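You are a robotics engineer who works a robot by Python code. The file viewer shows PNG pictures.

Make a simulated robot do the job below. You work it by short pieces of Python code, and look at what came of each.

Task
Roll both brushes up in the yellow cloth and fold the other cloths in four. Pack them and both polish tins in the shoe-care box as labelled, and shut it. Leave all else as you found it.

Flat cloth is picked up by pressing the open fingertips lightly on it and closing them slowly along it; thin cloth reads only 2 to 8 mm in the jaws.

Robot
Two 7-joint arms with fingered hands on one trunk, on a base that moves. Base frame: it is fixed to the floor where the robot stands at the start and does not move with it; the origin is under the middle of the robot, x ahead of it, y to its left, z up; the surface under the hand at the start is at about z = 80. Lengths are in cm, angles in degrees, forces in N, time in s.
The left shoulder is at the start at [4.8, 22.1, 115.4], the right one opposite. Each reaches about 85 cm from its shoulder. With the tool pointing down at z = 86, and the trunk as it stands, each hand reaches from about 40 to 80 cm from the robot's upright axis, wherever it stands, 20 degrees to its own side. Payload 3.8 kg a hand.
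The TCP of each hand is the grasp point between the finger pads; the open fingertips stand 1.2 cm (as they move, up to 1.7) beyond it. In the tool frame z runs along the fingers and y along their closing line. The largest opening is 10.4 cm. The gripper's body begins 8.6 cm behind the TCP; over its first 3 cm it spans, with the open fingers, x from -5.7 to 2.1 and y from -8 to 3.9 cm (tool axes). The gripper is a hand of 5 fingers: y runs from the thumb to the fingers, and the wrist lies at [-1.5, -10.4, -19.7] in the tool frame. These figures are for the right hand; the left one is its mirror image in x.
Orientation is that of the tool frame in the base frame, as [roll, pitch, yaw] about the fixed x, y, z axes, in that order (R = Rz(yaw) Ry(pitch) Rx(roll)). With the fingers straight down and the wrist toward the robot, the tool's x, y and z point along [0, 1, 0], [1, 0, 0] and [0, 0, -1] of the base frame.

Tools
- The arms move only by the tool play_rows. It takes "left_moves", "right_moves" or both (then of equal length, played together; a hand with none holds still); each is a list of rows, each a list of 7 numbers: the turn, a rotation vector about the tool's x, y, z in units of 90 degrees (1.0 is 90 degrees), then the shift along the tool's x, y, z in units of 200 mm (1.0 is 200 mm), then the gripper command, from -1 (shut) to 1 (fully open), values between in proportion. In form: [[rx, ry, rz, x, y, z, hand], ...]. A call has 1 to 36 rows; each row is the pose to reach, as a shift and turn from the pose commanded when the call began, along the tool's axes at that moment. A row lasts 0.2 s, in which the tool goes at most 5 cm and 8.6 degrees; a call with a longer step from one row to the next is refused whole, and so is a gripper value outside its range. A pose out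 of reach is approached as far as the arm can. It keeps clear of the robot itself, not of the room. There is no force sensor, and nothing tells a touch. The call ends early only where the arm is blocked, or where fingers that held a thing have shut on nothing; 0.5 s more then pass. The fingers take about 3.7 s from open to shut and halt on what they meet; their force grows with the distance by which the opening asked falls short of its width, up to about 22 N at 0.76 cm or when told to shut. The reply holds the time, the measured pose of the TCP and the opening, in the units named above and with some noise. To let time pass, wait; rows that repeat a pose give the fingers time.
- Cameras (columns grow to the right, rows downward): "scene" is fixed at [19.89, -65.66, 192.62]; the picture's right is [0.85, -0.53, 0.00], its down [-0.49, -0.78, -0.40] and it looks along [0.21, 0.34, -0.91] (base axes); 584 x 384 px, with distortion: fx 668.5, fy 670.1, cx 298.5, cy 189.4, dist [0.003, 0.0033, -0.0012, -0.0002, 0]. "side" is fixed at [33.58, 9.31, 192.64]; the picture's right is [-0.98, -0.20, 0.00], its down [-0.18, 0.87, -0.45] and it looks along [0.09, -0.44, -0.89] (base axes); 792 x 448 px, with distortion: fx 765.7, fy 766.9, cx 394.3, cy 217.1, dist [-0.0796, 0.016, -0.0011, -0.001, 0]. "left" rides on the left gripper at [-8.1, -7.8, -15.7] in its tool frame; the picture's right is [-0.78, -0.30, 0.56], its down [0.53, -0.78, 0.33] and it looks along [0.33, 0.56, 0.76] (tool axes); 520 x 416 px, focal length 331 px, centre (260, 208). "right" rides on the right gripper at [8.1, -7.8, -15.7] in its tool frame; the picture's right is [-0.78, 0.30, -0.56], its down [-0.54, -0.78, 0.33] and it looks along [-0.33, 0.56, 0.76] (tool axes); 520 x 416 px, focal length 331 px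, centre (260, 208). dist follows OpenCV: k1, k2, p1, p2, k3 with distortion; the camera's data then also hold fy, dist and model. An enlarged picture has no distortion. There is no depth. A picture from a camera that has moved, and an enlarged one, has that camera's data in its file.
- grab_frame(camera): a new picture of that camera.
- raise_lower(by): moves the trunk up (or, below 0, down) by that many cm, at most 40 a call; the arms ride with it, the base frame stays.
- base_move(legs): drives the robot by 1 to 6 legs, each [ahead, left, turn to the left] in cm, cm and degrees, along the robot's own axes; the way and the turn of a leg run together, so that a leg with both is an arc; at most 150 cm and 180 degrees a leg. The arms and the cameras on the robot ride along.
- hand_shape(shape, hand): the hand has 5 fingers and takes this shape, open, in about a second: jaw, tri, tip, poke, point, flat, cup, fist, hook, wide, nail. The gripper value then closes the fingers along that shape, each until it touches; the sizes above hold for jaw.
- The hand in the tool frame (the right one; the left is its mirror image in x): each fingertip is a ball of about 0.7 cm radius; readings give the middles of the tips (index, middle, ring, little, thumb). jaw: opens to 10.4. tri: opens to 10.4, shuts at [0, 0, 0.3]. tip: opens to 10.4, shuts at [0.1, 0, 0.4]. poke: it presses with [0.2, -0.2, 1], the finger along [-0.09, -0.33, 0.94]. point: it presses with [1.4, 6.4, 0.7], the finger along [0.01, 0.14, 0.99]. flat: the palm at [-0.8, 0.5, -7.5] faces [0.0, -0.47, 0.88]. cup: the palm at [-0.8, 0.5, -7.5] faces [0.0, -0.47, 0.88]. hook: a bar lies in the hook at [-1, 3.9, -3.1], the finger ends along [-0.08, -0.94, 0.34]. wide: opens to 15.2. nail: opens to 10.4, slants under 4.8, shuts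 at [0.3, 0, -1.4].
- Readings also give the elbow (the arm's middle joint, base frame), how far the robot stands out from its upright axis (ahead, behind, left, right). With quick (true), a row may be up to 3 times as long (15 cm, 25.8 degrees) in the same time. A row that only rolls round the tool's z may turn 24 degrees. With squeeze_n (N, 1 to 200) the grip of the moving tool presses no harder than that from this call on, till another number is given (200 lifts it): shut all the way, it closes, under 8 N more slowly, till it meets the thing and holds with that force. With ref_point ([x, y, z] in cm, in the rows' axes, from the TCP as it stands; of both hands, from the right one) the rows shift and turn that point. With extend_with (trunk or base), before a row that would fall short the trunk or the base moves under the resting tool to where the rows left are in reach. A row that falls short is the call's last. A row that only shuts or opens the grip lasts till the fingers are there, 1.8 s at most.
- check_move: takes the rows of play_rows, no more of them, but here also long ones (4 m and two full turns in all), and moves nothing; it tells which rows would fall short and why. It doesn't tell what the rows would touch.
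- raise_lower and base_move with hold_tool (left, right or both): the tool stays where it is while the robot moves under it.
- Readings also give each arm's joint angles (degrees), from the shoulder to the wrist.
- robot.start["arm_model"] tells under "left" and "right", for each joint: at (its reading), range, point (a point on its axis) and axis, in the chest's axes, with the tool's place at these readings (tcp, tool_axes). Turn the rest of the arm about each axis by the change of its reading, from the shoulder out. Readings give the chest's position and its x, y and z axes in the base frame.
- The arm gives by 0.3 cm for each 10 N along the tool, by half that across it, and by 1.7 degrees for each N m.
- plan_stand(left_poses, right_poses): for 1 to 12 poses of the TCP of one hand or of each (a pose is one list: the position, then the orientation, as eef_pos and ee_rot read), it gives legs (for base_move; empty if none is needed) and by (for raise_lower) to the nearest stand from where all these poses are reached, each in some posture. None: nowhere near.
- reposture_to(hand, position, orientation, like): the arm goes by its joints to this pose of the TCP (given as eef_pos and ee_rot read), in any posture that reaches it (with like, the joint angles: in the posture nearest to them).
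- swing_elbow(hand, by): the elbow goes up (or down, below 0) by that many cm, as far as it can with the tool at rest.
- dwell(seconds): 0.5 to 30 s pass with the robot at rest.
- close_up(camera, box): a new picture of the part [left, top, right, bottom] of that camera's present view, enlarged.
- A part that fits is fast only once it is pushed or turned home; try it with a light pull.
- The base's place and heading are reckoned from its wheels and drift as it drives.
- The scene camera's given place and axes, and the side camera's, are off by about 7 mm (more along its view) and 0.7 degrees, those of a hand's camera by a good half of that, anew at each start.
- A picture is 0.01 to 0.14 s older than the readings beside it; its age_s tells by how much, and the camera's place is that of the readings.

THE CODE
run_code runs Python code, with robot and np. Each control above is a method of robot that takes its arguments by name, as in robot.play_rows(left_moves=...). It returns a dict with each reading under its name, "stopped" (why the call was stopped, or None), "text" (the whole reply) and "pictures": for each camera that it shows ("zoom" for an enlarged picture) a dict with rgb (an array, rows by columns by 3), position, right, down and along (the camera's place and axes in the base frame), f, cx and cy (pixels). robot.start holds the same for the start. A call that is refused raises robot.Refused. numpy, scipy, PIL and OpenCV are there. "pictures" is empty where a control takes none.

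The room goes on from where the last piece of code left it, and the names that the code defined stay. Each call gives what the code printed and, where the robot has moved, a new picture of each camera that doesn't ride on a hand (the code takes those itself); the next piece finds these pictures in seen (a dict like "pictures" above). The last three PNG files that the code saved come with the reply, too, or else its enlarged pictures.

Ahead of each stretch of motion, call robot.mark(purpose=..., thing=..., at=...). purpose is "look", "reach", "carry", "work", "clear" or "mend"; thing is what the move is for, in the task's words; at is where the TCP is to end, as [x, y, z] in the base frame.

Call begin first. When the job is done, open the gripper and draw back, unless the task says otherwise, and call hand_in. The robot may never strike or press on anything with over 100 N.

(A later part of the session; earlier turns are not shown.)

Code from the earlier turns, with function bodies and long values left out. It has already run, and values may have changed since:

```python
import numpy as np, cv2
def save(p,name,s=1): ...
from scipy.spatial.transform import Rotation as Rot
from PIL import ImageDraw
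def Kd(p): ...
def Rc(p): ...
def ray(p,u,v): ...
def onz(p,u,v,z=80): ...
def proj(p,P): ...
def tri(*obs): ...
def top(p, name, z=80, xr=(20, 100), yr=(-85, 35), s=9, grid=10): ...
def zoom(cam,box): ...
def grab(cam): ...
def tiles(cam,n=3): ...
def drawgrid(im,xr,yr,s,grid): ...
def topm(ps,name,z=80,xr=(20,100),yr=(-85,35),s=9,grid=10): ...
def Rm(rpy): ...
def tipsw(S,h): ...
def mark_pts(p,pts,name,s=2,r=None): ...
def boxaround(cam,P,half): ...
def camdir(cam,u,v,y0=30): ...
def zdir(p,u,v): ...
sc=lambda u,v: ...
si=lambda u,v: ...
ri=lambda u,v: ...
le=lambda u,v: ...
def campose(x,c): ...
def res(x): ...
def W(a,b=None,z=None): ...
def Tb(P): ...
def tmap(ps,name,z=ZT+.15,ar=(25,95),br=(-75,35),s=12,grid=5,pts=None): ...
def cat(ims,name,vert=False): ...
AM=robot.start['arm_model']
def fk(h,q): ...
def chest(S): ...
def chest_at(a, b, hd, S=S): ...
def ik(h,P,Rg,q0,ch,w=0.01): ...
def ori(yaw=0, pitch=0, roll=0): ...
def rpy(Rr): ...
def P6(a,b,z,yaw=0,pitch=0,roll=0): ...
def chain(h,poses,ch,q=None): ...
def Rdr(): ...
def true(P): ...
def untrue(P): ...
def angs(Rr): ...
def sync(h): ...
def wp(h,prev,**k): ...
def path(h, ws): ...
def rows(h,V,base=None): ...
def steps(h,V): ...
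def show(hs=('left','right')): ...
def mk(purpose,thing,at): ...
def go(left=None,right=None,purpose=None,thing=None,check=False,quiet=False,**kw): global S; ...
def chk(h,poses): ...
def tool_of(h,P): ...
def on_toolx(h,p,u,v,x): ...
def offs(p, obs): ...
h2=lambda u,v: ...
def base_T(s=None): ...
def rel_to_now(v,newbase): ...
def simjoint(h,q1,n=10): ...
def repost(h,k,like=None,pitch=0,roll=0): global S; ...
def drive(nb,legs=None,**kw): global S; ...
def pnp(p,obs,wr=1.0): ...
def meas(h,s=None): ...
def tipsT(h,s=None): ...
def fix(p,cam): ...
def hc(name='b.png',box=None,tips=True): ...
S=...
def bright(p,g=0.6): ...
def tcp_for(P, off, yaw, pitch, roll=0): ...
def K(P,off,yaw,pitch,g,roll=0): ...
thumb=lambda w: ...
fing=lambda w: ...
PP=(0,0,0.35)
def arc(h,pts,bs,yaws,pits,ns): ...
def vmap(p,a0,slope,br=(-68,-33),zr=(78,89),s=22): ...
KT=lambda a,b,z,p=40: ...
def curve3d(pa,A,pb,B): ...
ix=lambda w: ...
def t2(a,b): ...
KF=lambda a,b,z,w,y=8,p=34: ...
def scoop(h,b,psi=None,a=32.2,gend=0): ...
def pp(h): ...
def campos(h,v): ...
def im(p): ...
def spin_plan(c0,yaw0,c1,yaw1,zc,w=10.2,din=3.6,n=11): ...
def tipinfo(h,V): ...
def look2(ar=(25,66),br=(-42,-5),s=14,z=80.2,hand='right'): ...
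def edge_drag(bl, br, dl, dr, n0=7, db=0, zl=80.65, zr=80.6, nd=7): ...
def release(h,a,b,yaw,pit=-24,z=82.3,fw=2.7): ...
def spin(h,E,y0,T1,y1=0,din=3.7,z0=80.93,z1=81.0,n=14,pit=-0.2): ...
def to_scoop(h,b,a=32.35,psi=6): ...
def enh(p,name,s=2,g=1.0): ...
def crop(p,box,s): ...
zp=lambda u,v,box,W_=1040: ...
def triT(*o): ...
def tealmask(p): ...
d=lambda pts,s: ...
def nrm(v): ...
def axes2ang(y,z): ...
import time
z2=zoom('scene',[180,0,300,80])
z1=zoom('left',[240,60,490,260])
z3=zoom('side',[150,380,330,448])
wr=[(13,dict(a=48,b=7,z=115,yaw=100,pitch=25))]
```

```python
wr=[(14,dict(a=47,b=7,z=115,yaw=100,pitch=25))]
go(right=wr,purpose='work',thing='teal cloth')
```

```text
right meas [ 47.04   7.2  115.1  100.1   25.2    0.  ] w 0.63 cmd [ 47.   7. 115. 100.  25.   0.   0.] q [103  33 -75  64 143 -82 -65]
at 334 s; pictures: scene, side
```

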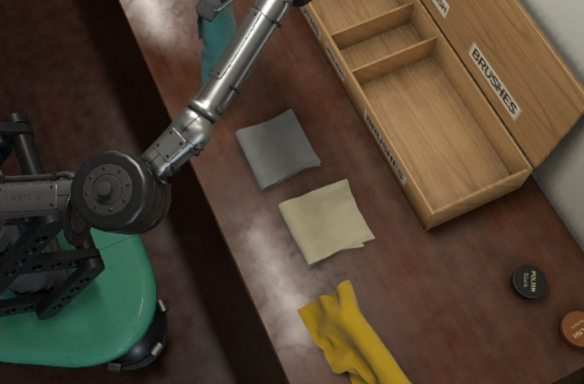

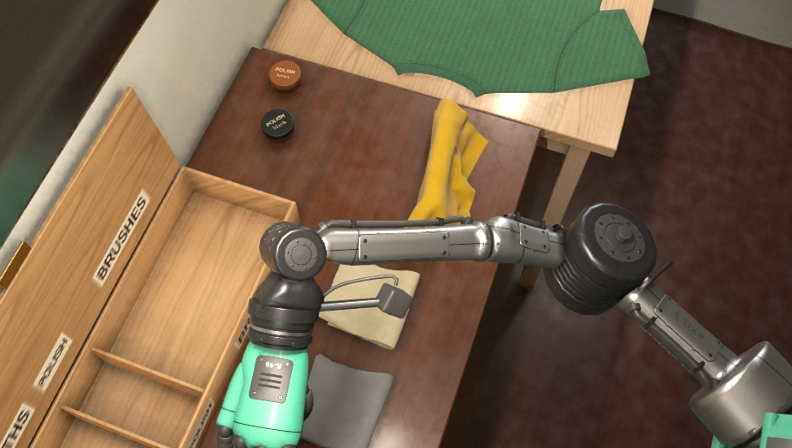

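```python
time.sleep(1.0)
pl=grab('left');z2=zoom('scene',[170,0,320,100]);enh(z2,'z2.png',1.6,0.8)
z1=zoom('left',[240,40,520,280]);enh(z1,'z1.png',2,0.6);pr=grab('right');enh(pr,'right.png',1.5,0.7)
```

```text
at 336 s; pictures: z2.png, z1.png, right.png
```

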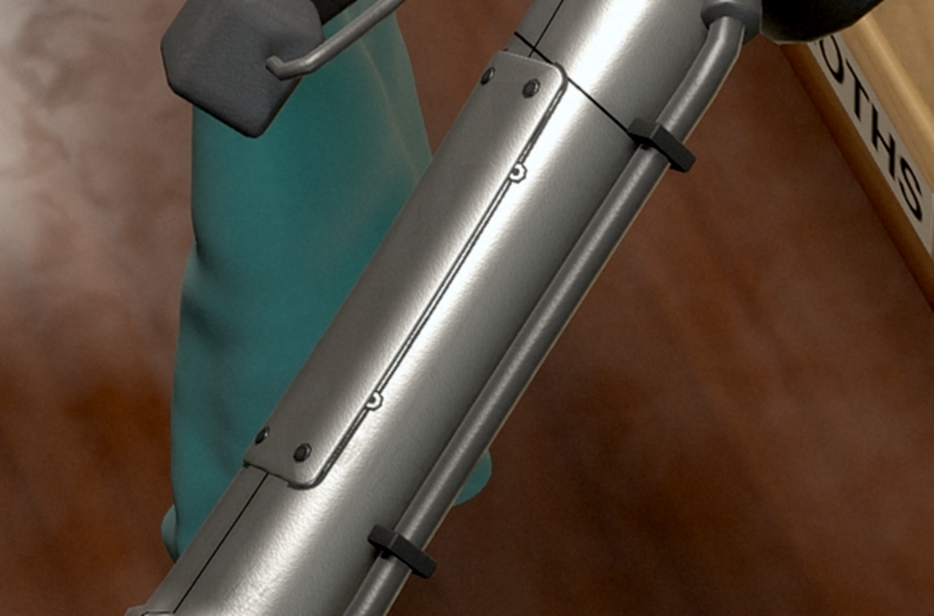

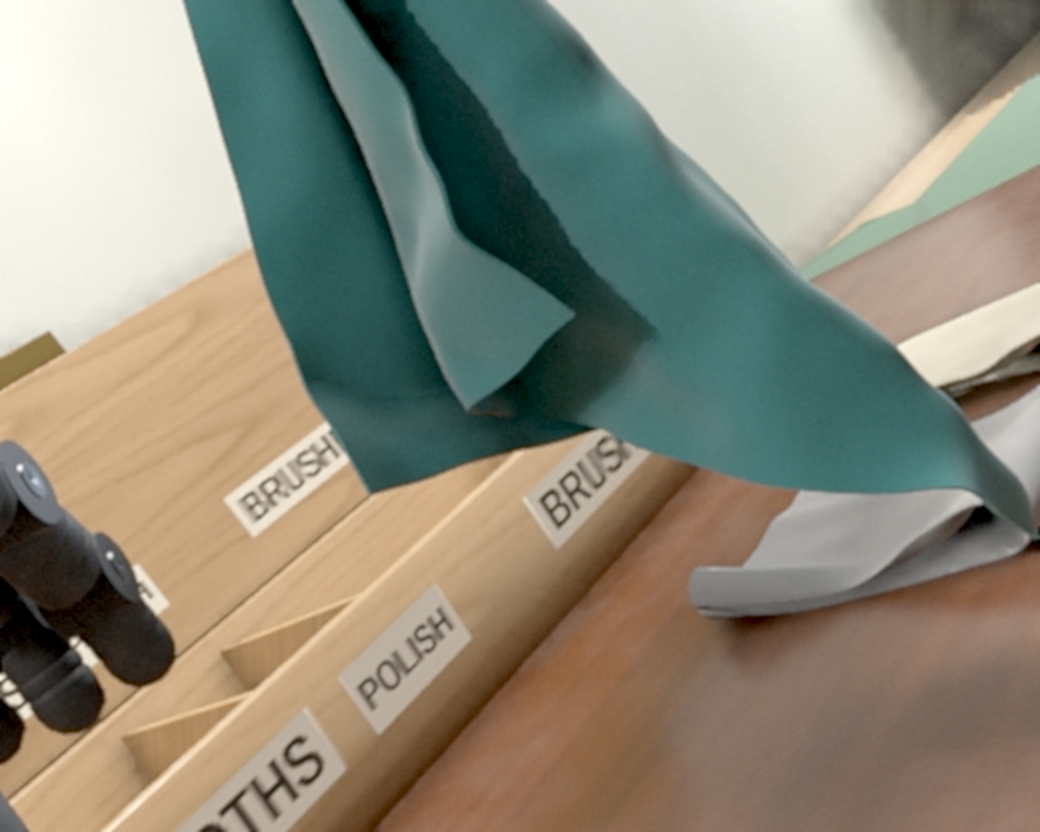

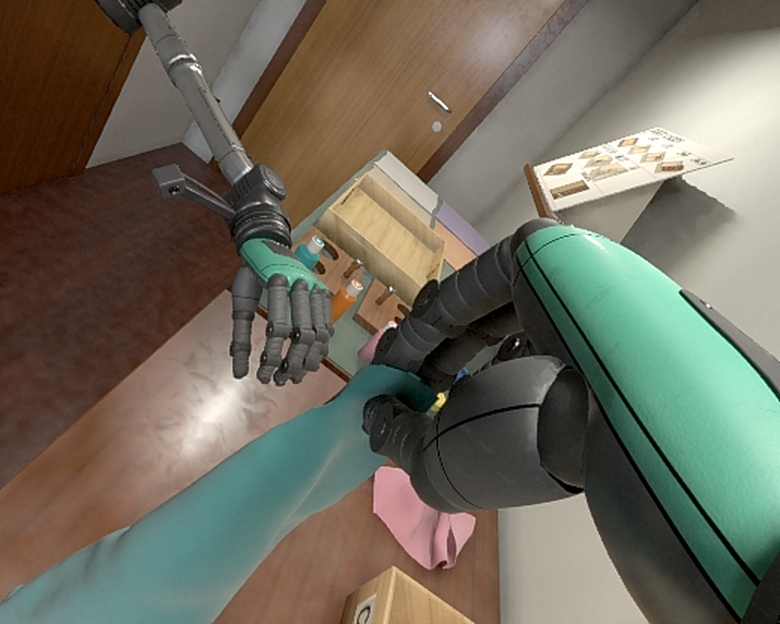

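```python
zA=z1
for nm,q in (('Z',(575,315)),('hinge',(470,408)),('Y',(370,493)),('edge',(458,232))):
    o,r_=ray(zA,*d([q],2)[0]); print(nm,[Tb(o+t*r_).round(1) for t in (28,31,34,37)])
print(Tb(o))
```

```text
Z [array([41.6, 14.3, 95.6]), array([43.2, 11.8, 95.3]), array([44.9,  9.4, 95.1]), array([46.5,  6.9, 94.8])]
hinge [array([43.9, 16.1, 95.2]), array([45.8, 13.8, 94.8]), array([47.7, 11.5, 94.5]), array([49.6,  9.2, 94.2])]
Y [array([46. , 18.2, 94.8]), array([48.2, 16.1, 94.5]), array([50.3, 14. , 94.1]), array([52.5, 11.9, 93.7])]
edge [array([42.5, 14.8, 98.6]), array([44.2, 12.4, 98.7]), array([46. , 10. , 98.7]), array([47.8,  7.5, 98.8])]
[26.08746003 37.51404479 98.22068764]
at 336 s; pictures: none, as the robot has not moved
```

```python
wr=[(10,dict(a=50,b=7,z=115,yaw=55,pitch=25))]
r=go(right=wr,check=True)
if 'every row' in r['text']: go(right=wr,purpose='work',thing='teal cloth')
```

```text
10 {'right': (np.float64(0.37), np.float64(5.58))} every row is in reach
right fingertips at the last pose, as now bent (base frame): [[50.1, 0.7, 114.8], [51.1, -0.6, 114.8], [52.3, -1.9, 114.8], [53.1, -3.2, 116.1], [49.7, -0.6, 114.6]]
right meas [ 49.98   7.23 115.03  55.54  25.    -0.33] w 0.63 cmd [ 50.   7. 115.  55.  25.   0.   0.] q [115  50 -92  97 113 -39 -12]
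at 339 s; pictures: scene, side
```

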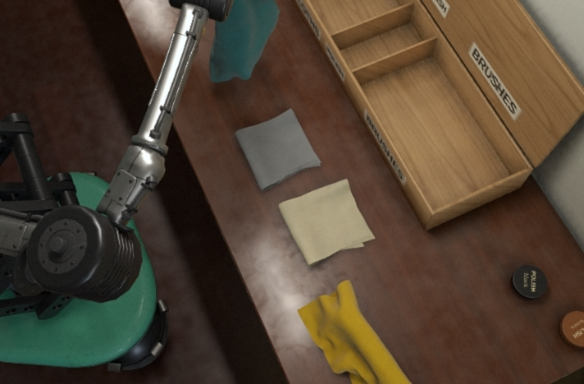

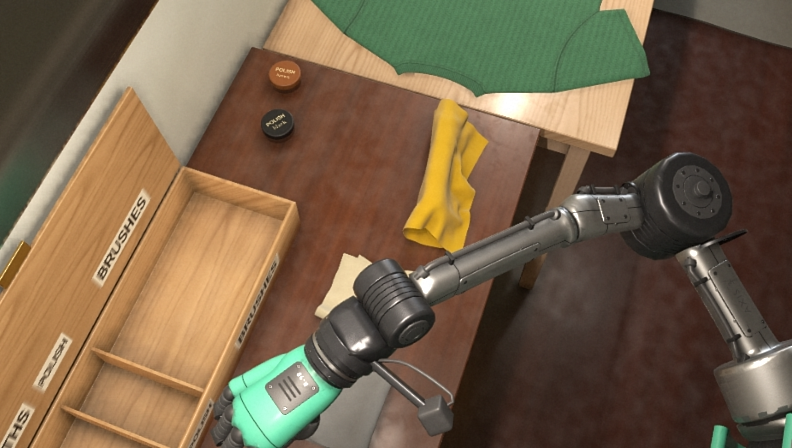

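```python
time.sleep(1.5)
pl=grab('left');z2=zoom('scene',[170,0,320,100]);enh(z2,'z2.png',1.6,0.8)
zB=zoom('left',[240,40,520,280]);enh(zB,'z1.png',2,0.6)
```

```text
at 340 s; pictures: z2.png, z1.png
```

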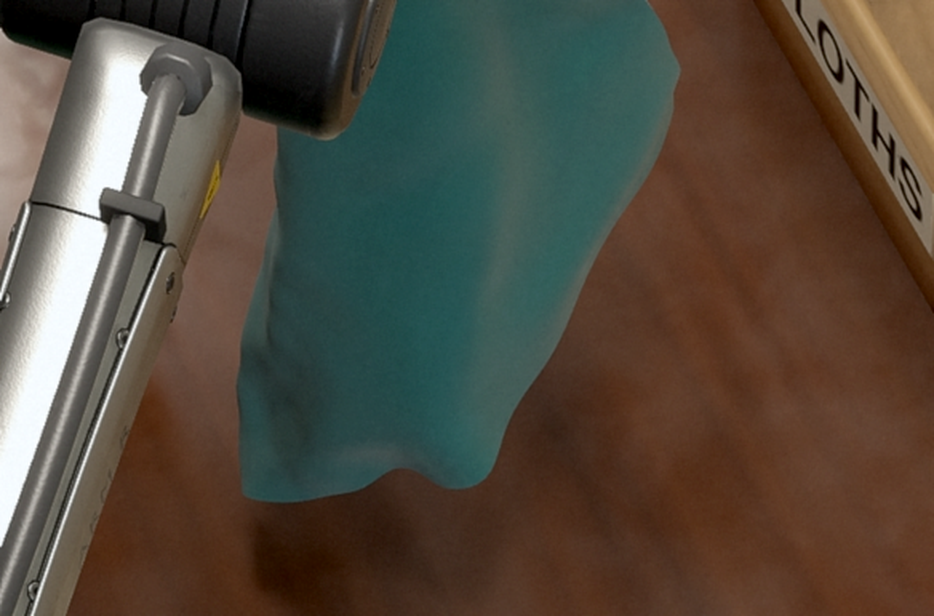

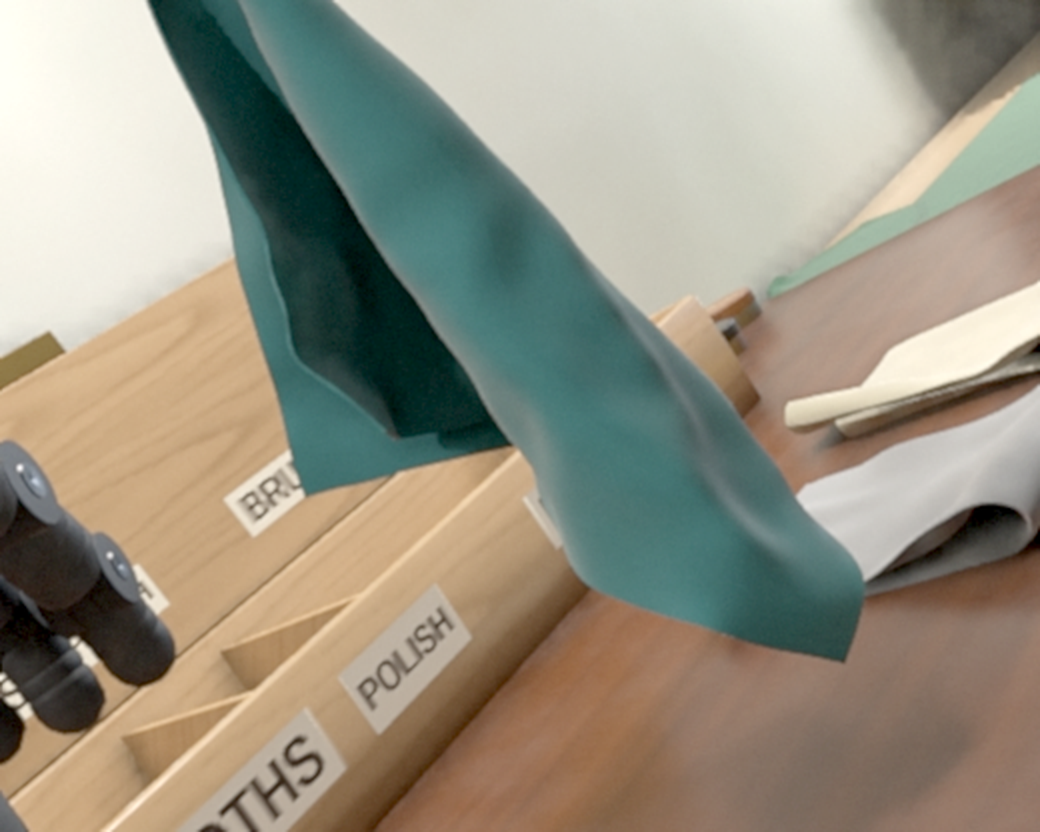

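```python
def moved(p,P0,y0,P1,y1):
    Rz=Rot.from_euler('z',y1-y0,degrees=True).as_matrix(); q=dict(p)
    q['position']=W(P1)+Rz@(np.array(p['position'])-W(P0))
    for k in ('right','down','along'): q[k]=Rz@np.array(p[k])
    return q
zA2=moved(zA,np.array([47.04,7.2,115.1]),100.1,np.array([49.98,7.23,115.03]),55.5)
for nm,a_,b_ in (('Z',(575,315),(398,437)),('Y',(370,493),(307,497)),('kink',(458,232),(295,355)),('kink2',(410,98),(265,235)),('low',(1035,535),(846,662))):
    print(nm,triT((zA2,*d([a_],2)[0]),(zB,*d([b_],2)[0])))
print(triT((zB,*d([(307,497)],2)[0]),(z2,*d([(680,68)],1.6)[0])))
print(curve3d(zA2,d([(530,362),(490,395),(470,408)],2),zB,d([(398,437),(440,432),(490,420),(540,410)],2)))
```

```text
Z (array([50.2, 11.9, 95. ]), [0.15, 0.15])
Y (array([57.1, 10.1, 94.2]), [0.13, 0.13])
kink (array([51.5, 12.2, 98.6]), [0.0, 0.0])
kink2 (array([ 50.5,  11.3, 102.1]), [0.06, 0.06])
low (array([43.5, 10.1, 83.4]), [0.18, 0.18])
(array([57.9,  9.9, 94.6]), [0.51, 0.51])
(264.75, 180.75) [51.6 10.4 94.6] [0.0, 0.0] [200. 218.]
(244.75, 197.25) [52.8  8.8 94.3] [0.0, 0.0] [203. 218.]
(234.75, 203.75) [53.4  8.3 94.3] [0.0, 0.0] [202. 218.]
[[51.58615324 10.3772874  94.63      ]
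 [52.75906433  8.83210794 94.33      ]
 [53.36635173  8.25366    94.27      ]]
at 340 s; pictures: none, as the robot has not moved
```

```python
AL=(28,0,-66)
ztl=Tb(ori(*AL)[:,2]); ytl=Tb(ori(*AL)[:,1]); PZ=np.array([51.9,10.6,96.7]); print(ztl,ytl)
wl=[(17,K(PZ-6.5*ztl+0.5*ytl,PP,AL[0],AL[1],3.0,AL[2]))]
r=go(left=wl,check=True)
chain('left',[tuple(float(x) for x in v[:6].round(0)) for v in path('left',wl)[1::3]],chest(S))
VL=path('left',wl);print([campos('left',v).round(0) for v in VL[::3]])
r=go(left=wl+[(5,K(PZ,PP,AL[0],AL[1],3.0,AL[2]))],check=True)
```

```text
[ 0.42888361 -0.80661276 -0.40673664] [0.88294759 0.46947156 0.        ]
17 {'left': (np.float64(1.12), np.float64(7.11))} left hand would fall short: row 14, 15, 16, 17 (row 14: joint 3, 5 at its end (1 is at the shoulder); short by 0.5 cm and 3.0 degrees; another posture of the arm reaches the last pose; with extend_with the robot looks for a place from which the rows are in reach)
left fingertips at the last pose, as now bent (base frame): [[54.1, 9.2, 99.8], [53.9, 9.8, 98.2], [53.6, 10.8, 96.9], [53.1, 12.5, 95.9], [48.9, 7.5, 99.3]]
l (43.0, 28.0, 94.0, -46.0, 46.0, -5.0) [ 22.  73. -33. 113. 163. -18. -95.] 0.01 [  2.  61. 106.]
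l (45.0, 26.0, 95.0, -32.0, 37.0, -17.0) [ 64.  76. -74. 114. 146.  -7. -58.] 0.19 [  6.  61. 111.]
l (46.0, 23.0, 97.0, -15.0, 27.0, -31.0) [ 118.   67. -129.  117.  163.    7.  -43.] 0.14 [ 10.  59. 118.]
l (47.0, 20.0, 98.0, 2.0, 16.0, -45.0) [ 131.   54. -144.  118.  163.   18.  -11.] 0.05 [ 14.  56. 124.]
l (49.0, 18.0, 99.0, 18.0, 6.0, -57.0) [ 132.   45. -146.  118.  163.   29.   15.] 0.95 [ 16.  53. 126.]
l (49.0, 16.0, 99.0, 28.0, 0.0, -66.0) [ 128.   40. -146.  119.  163.   43.   30.] 1.63 [ 18.  50. 125.]
[array([26., 37., 99.]), array([ 28.,  33., 103.]), array([ 31.,  29., 107.]), array([ 34.,  26., 111.]), array([ 36.,  24., 113.]), array([ 37.,  23., 113.])]
22 {'left': (np.float64(1.59), np.float64(7.39))} left hand would fall short: row 13, 14, 15, 16, 17, 18, 19, 20, 21, 22 (row 13: joint 3, 5 at its end (1 is at the shoulder); short by 0.6 cm and 3.0 degrees; another posture of the arm reaches the last pose; with extend_with the robot looks for a place from which the rows are in reach)
left fingertips at the last pose, as now bent (base frame): [[55.8, 3.4, 97.1], [55.5, 4.1, 95.6], [55.3, 5.1, 94.3], [54.7, 6.7, 93.3], [50.5, 1.8, 96.6]]
at 340 s; pictures: scene, side
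```

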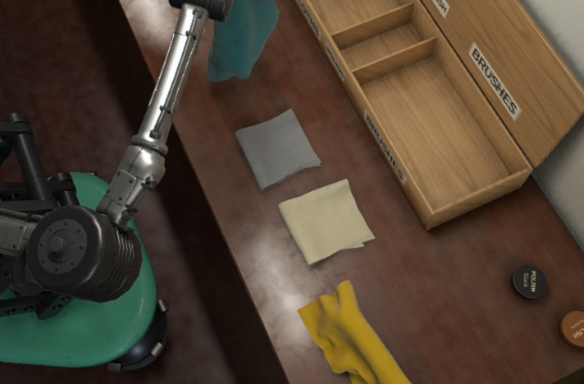

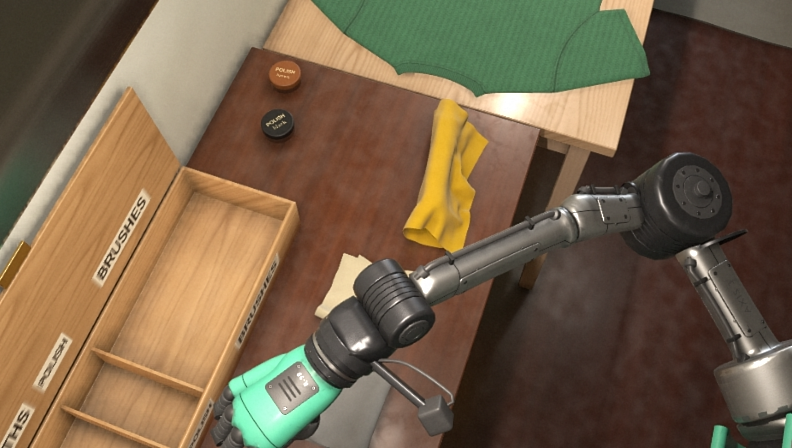

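```python
pre=K(PZ-6.5*ztl+0.5*ytl,PP,AL[0],AL[1],3.0,AL[2])
for mid in (dict(a=46,b=26,z=95,yaw=-30,pitch=18,roll=-5),dict(a=46,b=25,z=96,yaw=-20,pitch=15,roll=-15)):
    wl=[(7,mid),(13,pre)]
    r=go(left=wl+[(5,K(PZ,PP,AL[0],AL[1],3.0,AL[2]))],check=True)
    chain('left',[tuple(float(x) for x in v[:6].round(0)) for v in path('left',wl)[1::3]],chest(S))
```

```text
25 {'left': (np.float64(1.6), np.float64(8.59))} every row is in reach
left fingertips at the last pose, as now bent (base frame): [[55.8, 3.4, 97.1], [55.5, 4.1, 95.6], [55.3, 5.1, 94.3], [54.7, 6.7, 93.3], [50.5, 1.8, 96.6]]
l (44.0, 28.0, 94.0, -48.0, 42.0, -1.0) [ 34.  75. -44. 114. 153. -14. -84.] 0.05 [  3.  61. 108.]
l (45.0, 27.0, 95.0, -37.0, 26.0, -3.0) [ 37.  66. -35. 119.  69. -34.   4.] 0.13 [  6.  59. 105.]
l (46.0, 25.0, 95.0, -26.0, 16.0, -7.0) [ 46.  56. -38. 117.  56. -54.  24.] 0.02 [ 10.  56. 103.]
l (47.0, 23.0, 96.0, -13.0, 11.0, -18.0) [ 48.  50. -38. 115.  53. -61.  39.] 0.01 [ 12.  54. 102.]
l (48.0, 21.0, 97.0, 2.0, 6.0, -35.0) [ 44.  45. -33. 114.  50. -60.  57.] 0.01 [ 12.  53. 100.]
l (49.0, 18.0, 99.0, 16.0, 3.0, -52.0) [ 36.  37. -28. 117.  37. -57.  78.] 0.02 [11. 50. 96.]
l (49.0, 16.0, 99.0, 28.0, 0.0, -66.0) [ 24.  26. -24. 121.  16. -53.  93.] 0.02 [ 7. 45. 91.]
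25 {'left': (np.float64(1.61), np.float64(7.78))} every row is in reach
left fingertips at the last pose, as now bent (base frame): [[55.8, 3.4, 97.1], [55.5, 4.1, 95.6], [55.3, 5.1, 94.3], [54.7, 6.7, 93.3], [50.5, 1.8, 96.6]]
l (44.0, 28.0, 94.0, -45.0, 41.0, -3.0) [ 38.  76. -48. 115. 152. -12. -80.] 0.07 [  3.  61. 109.]
l (45.0, 26.0, 95.0, -30.0, 23.0, -10.0) [ 133.   63. -146.  116.  163.    4.  -55.] 1.59 [ 11.  58. 122.]
l (46.0, 24.0, 96.0, -16.0, 13.0, -18.0) [ 133.   54. -146.  110.  163.    1.  -34.] 4.39 [ 14.  56. 124.]
l (47.0, 22.0, 97.0, -4.0, 9.0, -29.0) [ 133.   50. -146.  110.  163.    4.  -16.] 4.19 [ 15.  54. 125.]
l (48.0, 20.0, 98.0, 8.0, 5.0, -42.0) [ 133.   48. -146.  112.  163.   12.    1.] 3.27 [ 15.  54. 125.]
l (49.0, 18.0, 99.0, 19.0, 3.0, -55.0) [ 131.   45. -146.  116.  163.   26.   16.] 2.13 [ 16.  53. 126.]
l (49.0, 16.0, 99.0, 28.0, 0.0, -66.0) [ 128.   40. -146.  119.  163.   43.   30.] 1.63 [ 18.  50. 125.]
at 340 s; pictures: scene, side
```

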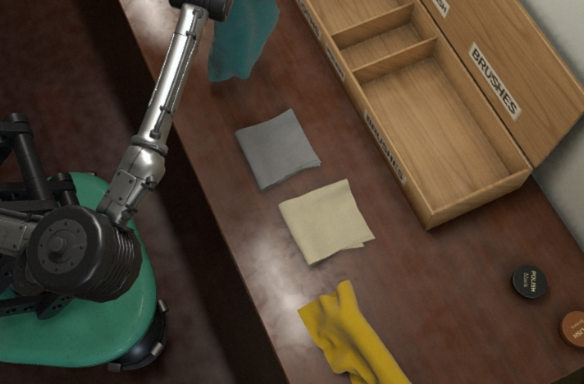

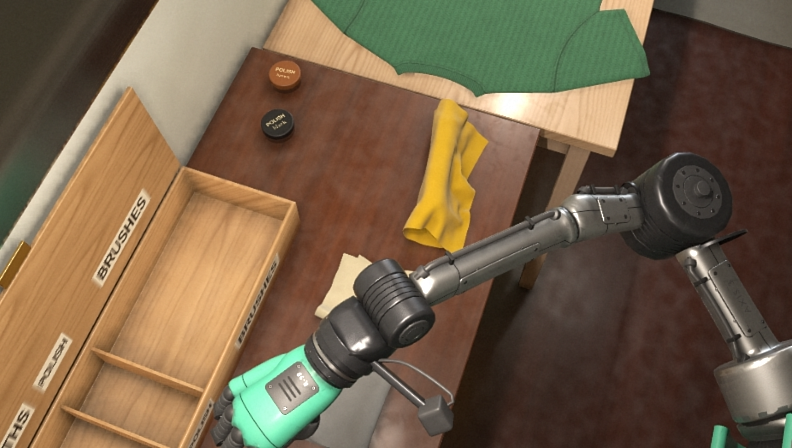

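```python
wl=[(8,dict(a=46,b=26,z=95,yaw=-32,pitch=17,roll=-4)),(14,pre)]
r=go(left=wl,check=True)
if 'every row' in r['text']:
    go(left=wl,purpose='reach',thing='teal cloth')
    zC=zoom('left',[200,140,480,380]);enh(zC,'z1.png',2,0.6)
    I=enh(zC,None,2,0.6);D=ImageDraw.Draw(I)
    for q in [(50.2,11.9,95),(51.5,12.2,98.6),(53.4,8.3,94.3),tuple(PZ),(57.1,10.1,94.2)]:
        u,v=proj(zC,W(np.array([q])))[0]*2; D.ellipse([u-5,v-5,u+5,v+5],outline=(255,0,0))
    I.save('z1.png')
```

```text
22 {'left': (np.float64(0.9), np.float64(7.15))} every row is in reach
left fingertips at the last pose, as now bent (base frame): [[54.1, 9.2, 99.8], [53.9, 9.8, 98.2], [53.6, 10.8, 96.9], [53.1, 12.5, 95.9], [48.9, 7.5, 99.3]]
left meas [ 49.46  16.6   99.57  28.37  -0.33 -66.  ] w 3.0 cmd [ 49.4   16.36  99.49  28.     0.   -66.     3.  ] q [ 55  50 -60 119  12 -47 132]
at 345 s; pictures: scene, side, z1.png
```

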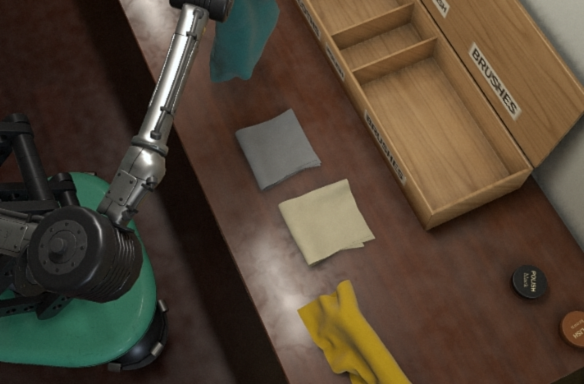

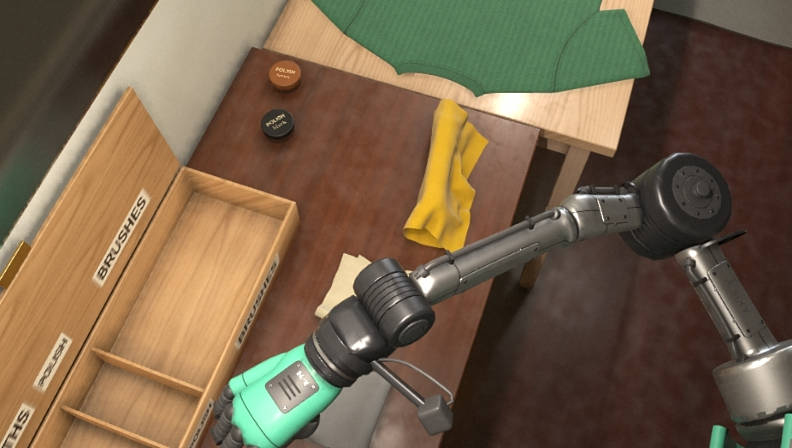

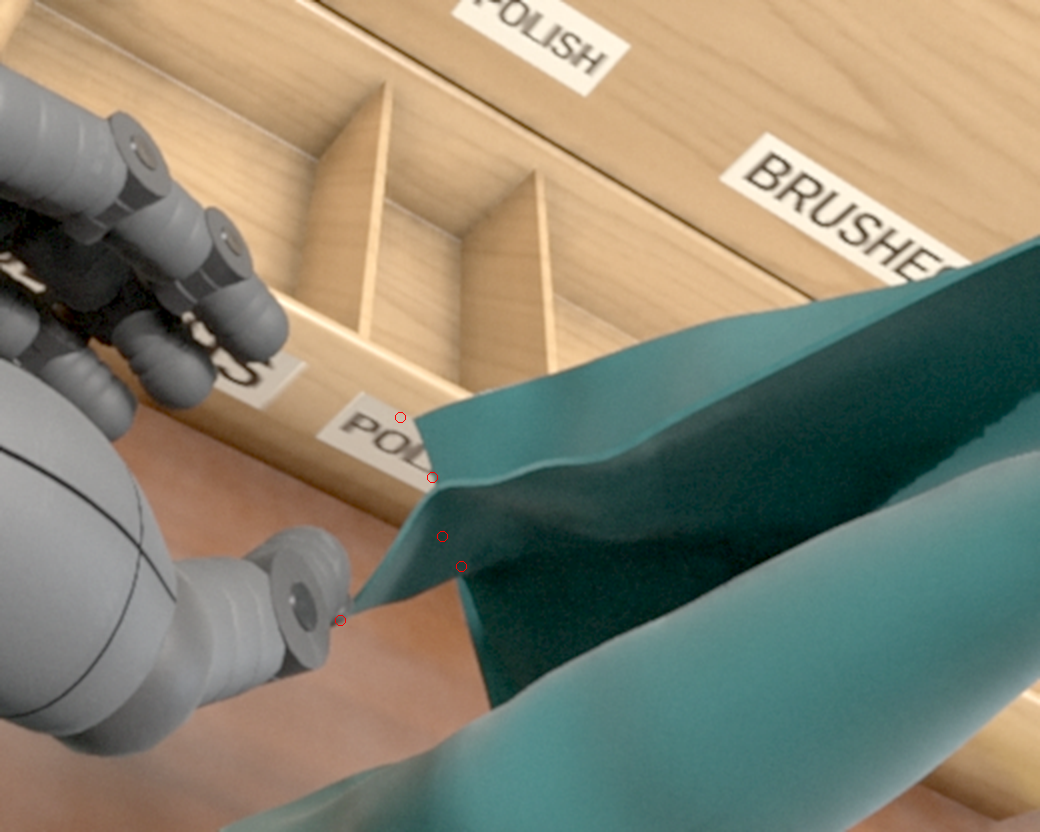

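```python
PZ=np.array([51.95,10.65,96.7])
wl=[(6,K(PZ,PP,AL[0],AL[1],3.0,AL[2])),(6,dict(g=0)),(1,dict(g=0))]
go(left=wl,purpose='reach',thing='teal cloth',squeeze_n=15)
zC=zoom('left',[200,140,480,380]);enh(zC,'z1.png',2,0.6);print(tipsT('left').round(1))
```

```text
left meas [ 51.85  11.12  96.83  28.14  -0.2  -65.9 ] w 0.54 cmd [ 51.8   10.93  96.84  28.     0.   -66.     0.  ] q [ 56  37 -63 109   6 -48 133]
[[52.9 11.2 97.2]
 [52.4 11.7 95.8]
 [51.8 12.3 94.3]
 [51.1 13.9 93.4]
 [51.6 11.  96.9]]
at 350 s; pictures: scene, side, z1.png
```

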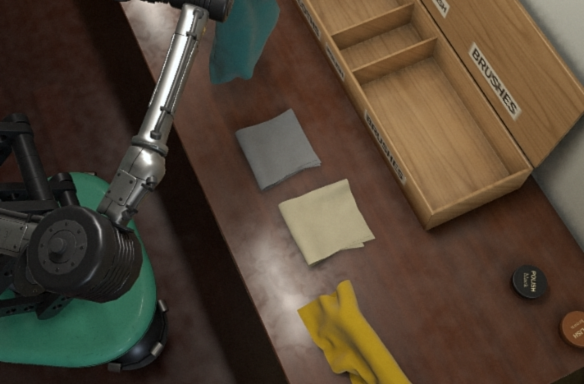

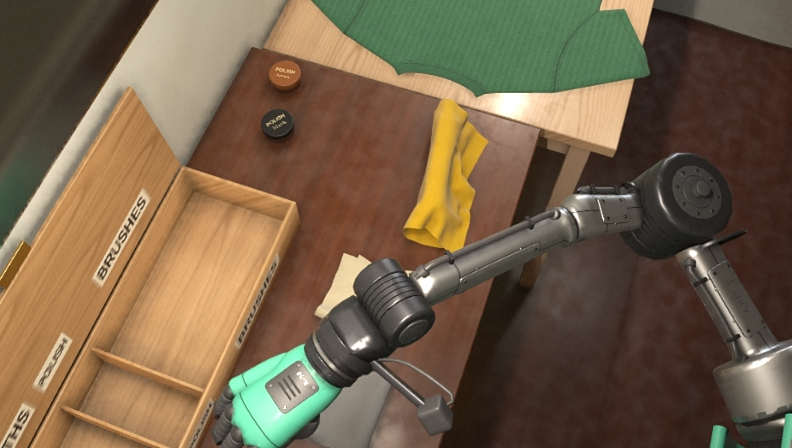

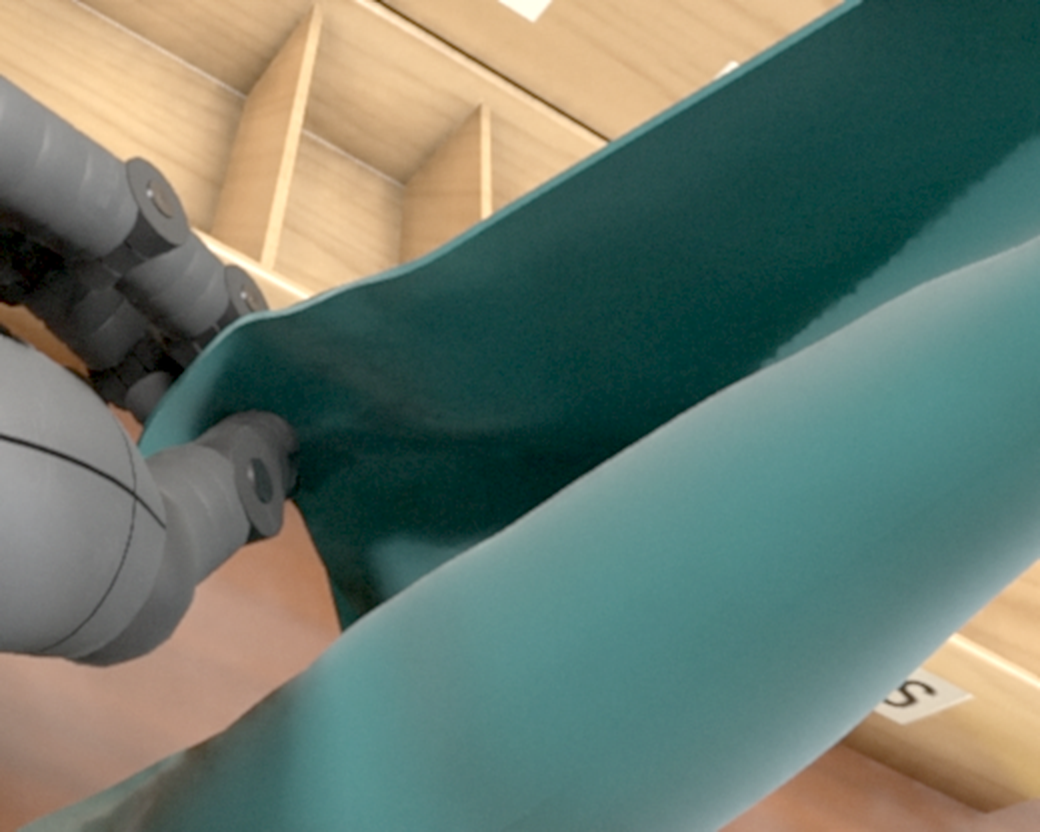

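```python
wl=[(7,dict(a=54,b=19.5,z=100.5,yaw=3,pitch=8,roll=-35)),(8,K((56,23.6,106),PP,-24,18,0))]
wr=[(7,dict(a=53,b=5.2,z=111.5,yaw=40,pitch=22)),(8,K((56,3.8,106),PP,24,18,0))]
VL=path('left',wl);VR=path('right',wr)
ppv=lambda v:v[:3]+Tb(ori(*v[3:6])@np.array(PP))
print([round(float(np.linalg.norm(campos('left',a)-campos('right',b))),1) for a,b in zip(VL,VR)],[round(float(np.linalg.norm(ppv(a)-ppv(b))),1) for a,b in zip(VL,VR)])
r=go(left=wl,right=wr,check=True)
if 'every row' in r['text']:
    go(left=wl,right=wr,purpose='work',thing='teal cloth'); hc('hc.png'); z2=zoom('scene',[150,0,350,130]);enh(z2,'z2.png',1.6,0.8)
```

```text
[22.7, 22.4, 22.2, 21.9, 21.5, 21.0, 20.3, 19.5, 18.5, 17.5, 16.6, 15.9, 15.5, 15.2, 15.1] [18.0, 17.7, 17.4, 17.4, 17.5, 17.7, 17.8, 17.8, 17.9, 18.0, 18.2, 18.5, 18.9, 19.4, 19.8]
15 {'left': (np.float64(1.64), np.float64(6.51)), 'right': (np.float64(0.88), np.float64(2.55))} every row is in reach
left fingertips at the last pose, as now bent (base frame): [[59.3, 14.3, 106.2], [59.9, 15.8, 106.2], [60.6, 17.3, 106.3], [61.2, 18.7, 107.5], [58.6, 15.3, 106.1]]
right fingertips at the last pose, as now bent (base frame): [[56.1, -3.6, 106.0], [56.4, -5.2, 106.0], [56.7, -6.9, 106.1], [56.9, -8.4, 107.4], [55.1, -4.4, 105.9]]
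left meas [ 55.94  23.88 106.32 -23.84  18.    -0.21] w 0.51 cmd [ 55.9   23.64 106.33 -24.    18.     0.     0.  ] q [ 98  48 -81  96  65 -50  32]
right meas [ 55.94   3.92 106.37  24.06  18.    -0.21] w 0.63 cmd [ 55.9    3.76 106.33  24.    18.     0.     0.  ] q [ 121   43 -110   97   70  -39   46]
at 354 s; pictures: scene, side, hc.png, z2.png
```

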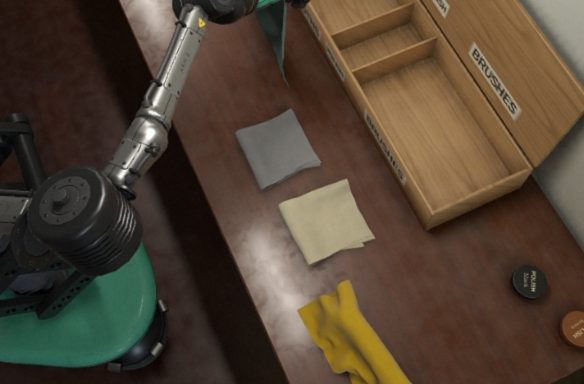

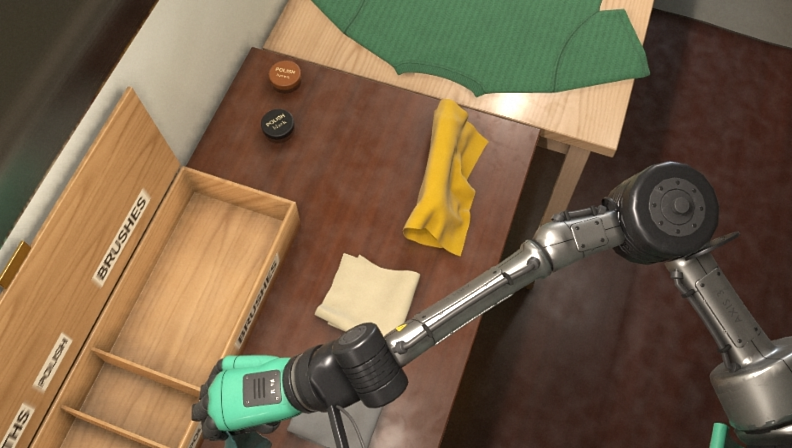

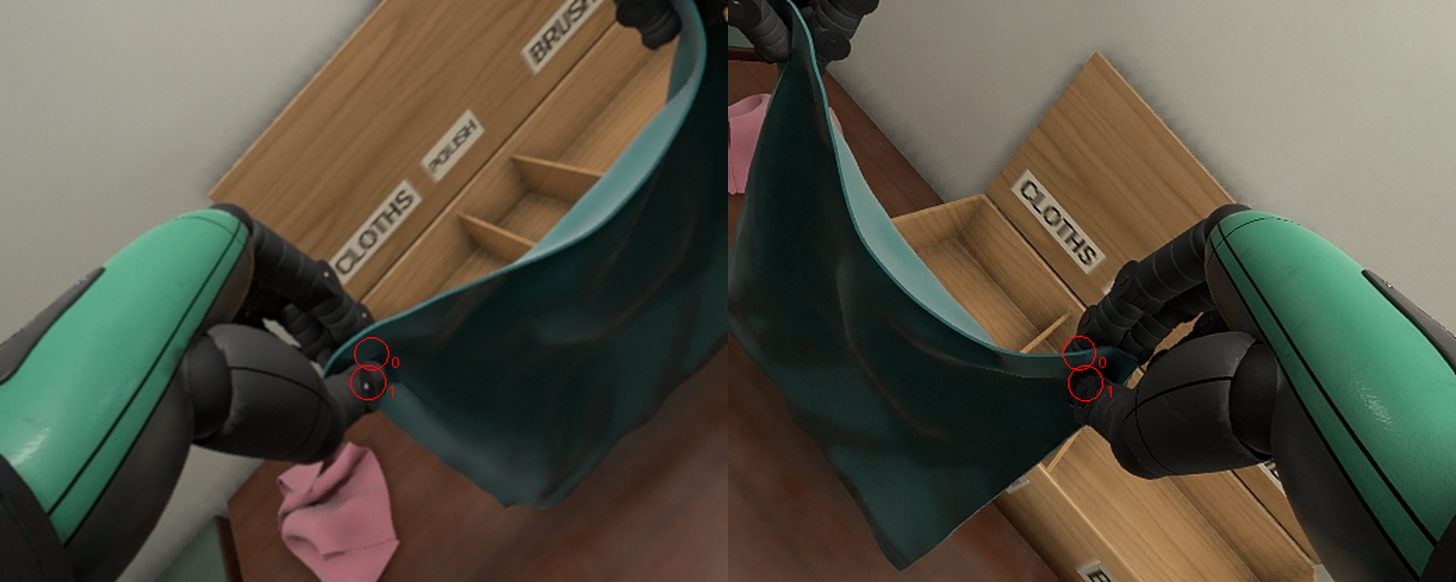

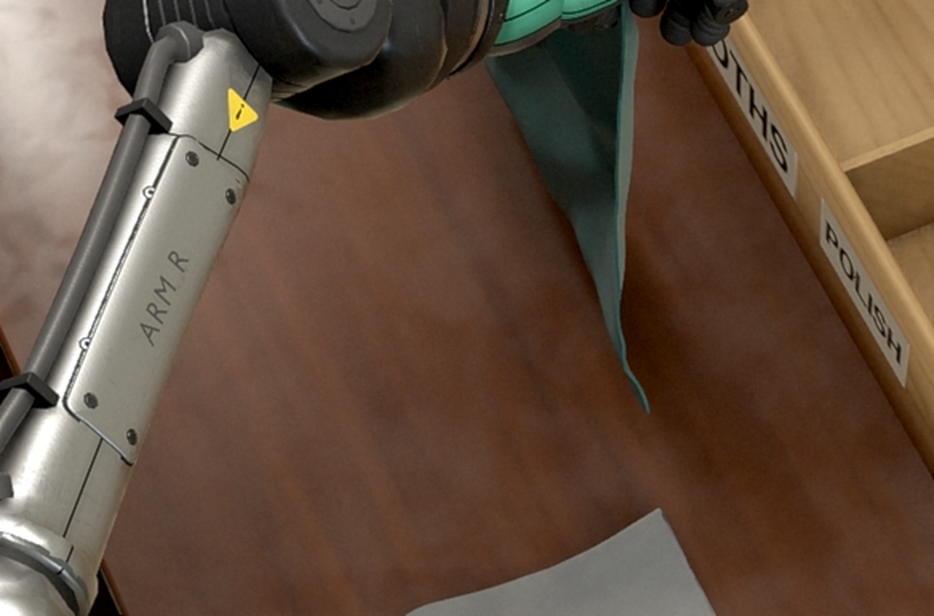

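```python
pts=[(54.0,103.2),(47,97),(40,91)]
ws={'left':arc('left',pts,[23.9,24.0,24.0],[25,27,28],[18,14,6],[4,5,5]),'right':arc('right',pts,[3.5,3.4,3.4],[25,27,28],[18,14,6],[4,5,5])}
r=go(**ws,check=True)
if 'every row' in r['text']:
    go(**ws,purpose='work',thing='teal cloth')
    p1=grab('scene');tmap([p1],'top.png',80,(30,68),(-6,35),16); hc('hc.png',tips=True)
    pl=grab('left');pr=grab('right');cat([tmap([p],'t1.png',80,(36,62),(-4,31),18) for p in (pl,pr)],'t1.png')
```

```text
14 {'left': (np.float64(2.2), np.float64(1.98)), 'right': (np.float64(2.2), np.float64(1.98))} every row is in reach
left fingertips at the last pose, as now bent (base frame): [[43.4, 16.6, 91.0], [44.2, 18.0, 91.1], [44.9, 19.4, 91.3], [45.9, 20.7, 92.5], [42.8, 17.6, 91.2]]
right fingertips at the last pose, as now bent (base frame): [[40.2, -2.0, 90.8], [40.6, -3.5, 90.9], [41.0, -5.2, 91.0], [41.6, -6.6, 92.3], [39.3, -3.0, 91.0]]
left meas [ 39.95  24.23  91.34 -27.9    6.2    0.  ] w 0.51 cmd [ 39.97  24.02  91.35 -28.     6.     0.     0.  ] q [ 87  63 -88 126  52 -53  46]
right meas [39.95  3.48 91.35 28.    5.7   0.  ] w 0.63 cmd [39.97  3.38 91.35 28.    6.    0.    0.  ] q [ 113   54 -117  126   50  -46   62]
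at 358 s; pictures: scene, side, top.png, hc.png, t1.png
```

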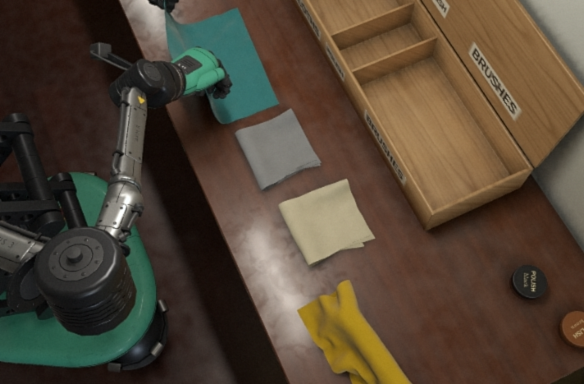

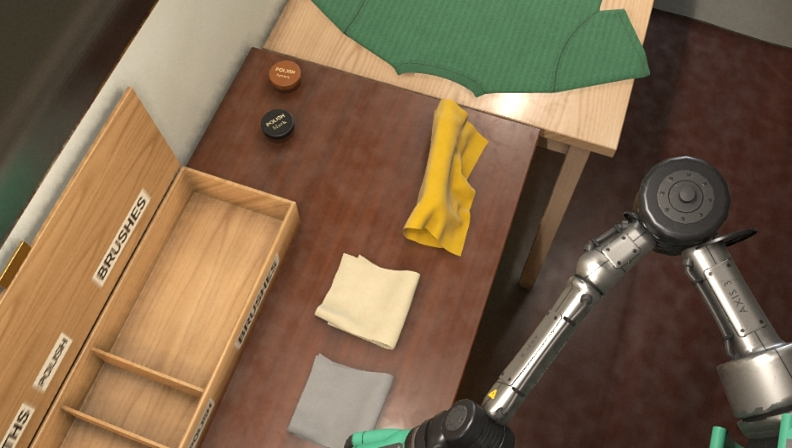

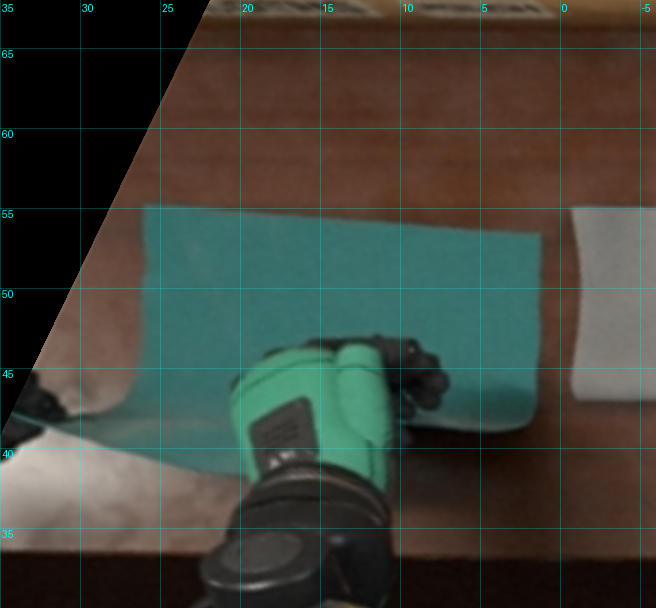

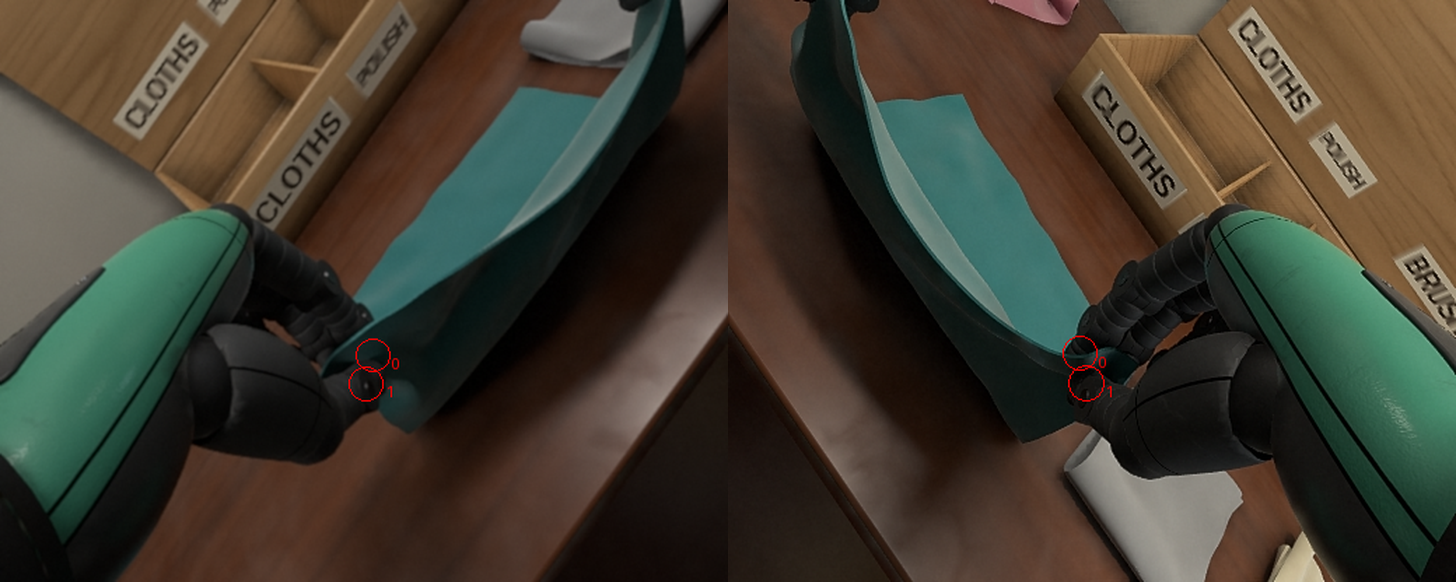

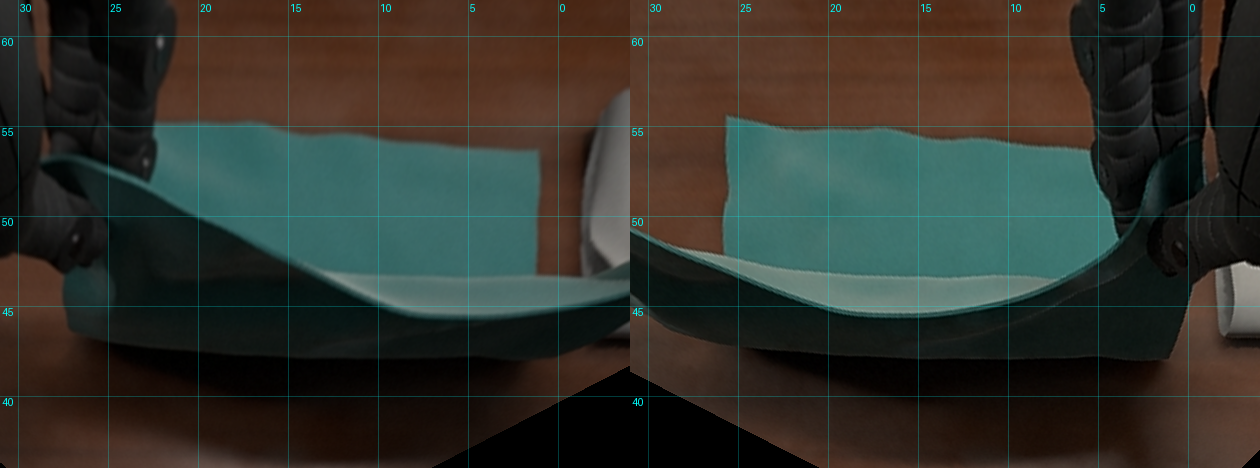

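```python
ws={'left':arc('left',[(43,90.4),(47.4,86.1),(51.7,81.85)],[24.1,24.2,24.2],[27,28,29],[-3,-14,-23],[3,4,5]),'right':arc('right',[(41.5,89.8),(45.6,85.9),(49.8,81.75)],[3.3,3.2,3.2],[26,24,21],[-3,-14,-23],[3,4,5])}
VL=path('left',ws['left']);VR=path('right',ws['right'])
print([round(float(np.linalg.norm(campos('left',a)-campos('right',b))),1) for a,b in zip(VL,VR)],[round(float(np.linalg.norm(ppv(a)-ppv(b))),1) for a,b in zip(VL,VR)])
r=go(**ws,check=True)
if 'every row' in r['text']:
    go(**ws,purpose='work',thing='teal cloth')
    p1=grab('scene');tmap([p1],'top.png',80,(30,68),(-6,35),16); hc('hc.png',tips=True)
    pl=grab('left');pr=grab('right');cat([tmap([p],'t1.png',80,(36,62),(-4,31),18) for p in (pl,pr)],'t1.png')
```

```text
[14.5, 13.5, 12.6, 11.9, 11.1, 10.4, 9.8, 9.1, 8.5, 7.9, 7.5, 7.2] [20.7, 20.8, 20.9, 20.9, 21.0, 21.1, 21.1, 21.1, 21.1, 21.1, 21.1, 21.1]
12 {'left': (np.float64(1.74), np.float64(3.55)), 'right': (np.float64(1.61), np.float64(3.61))} every row is in reach
left fingertips at the last pose, as now bent (base frame): [[55.0, 15.3, 81.4], [55.8, 16.7, 81.6], [56.7, 18.1, 81.8], [58.2, 19.0, 82.9], [54.7, 16.2, 82.1]]
right fingertips at the last pose, as now bent (base frame): [[49.9, -3.5, 81.0], [50.2, -5.1, 81.2], [50.5, -6.7, 81.4], [51.5, -8.0, 82.5], [49.1, -4.3, 81.8]]
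left meas [ 51.76  24.27  82.2  -29.27 -22.8   -0.43] w 0.51 cmd [ 51.82  24.13  82.17 -29.   -23.     0.     0.  ] q [ 86  25 -90  63  81 -67  10]
right meas [ 49.88   3.41  82.1   21.12 -23.    -0.22] w 0.63 cmd [ 49.93   3.25  82.07  21.   -23.     0.     0.  ] q [ 100   23 -114   71   92  -56   28]
at 361 s; pictures: scene, side, top.png, hc.png, t1.png
```

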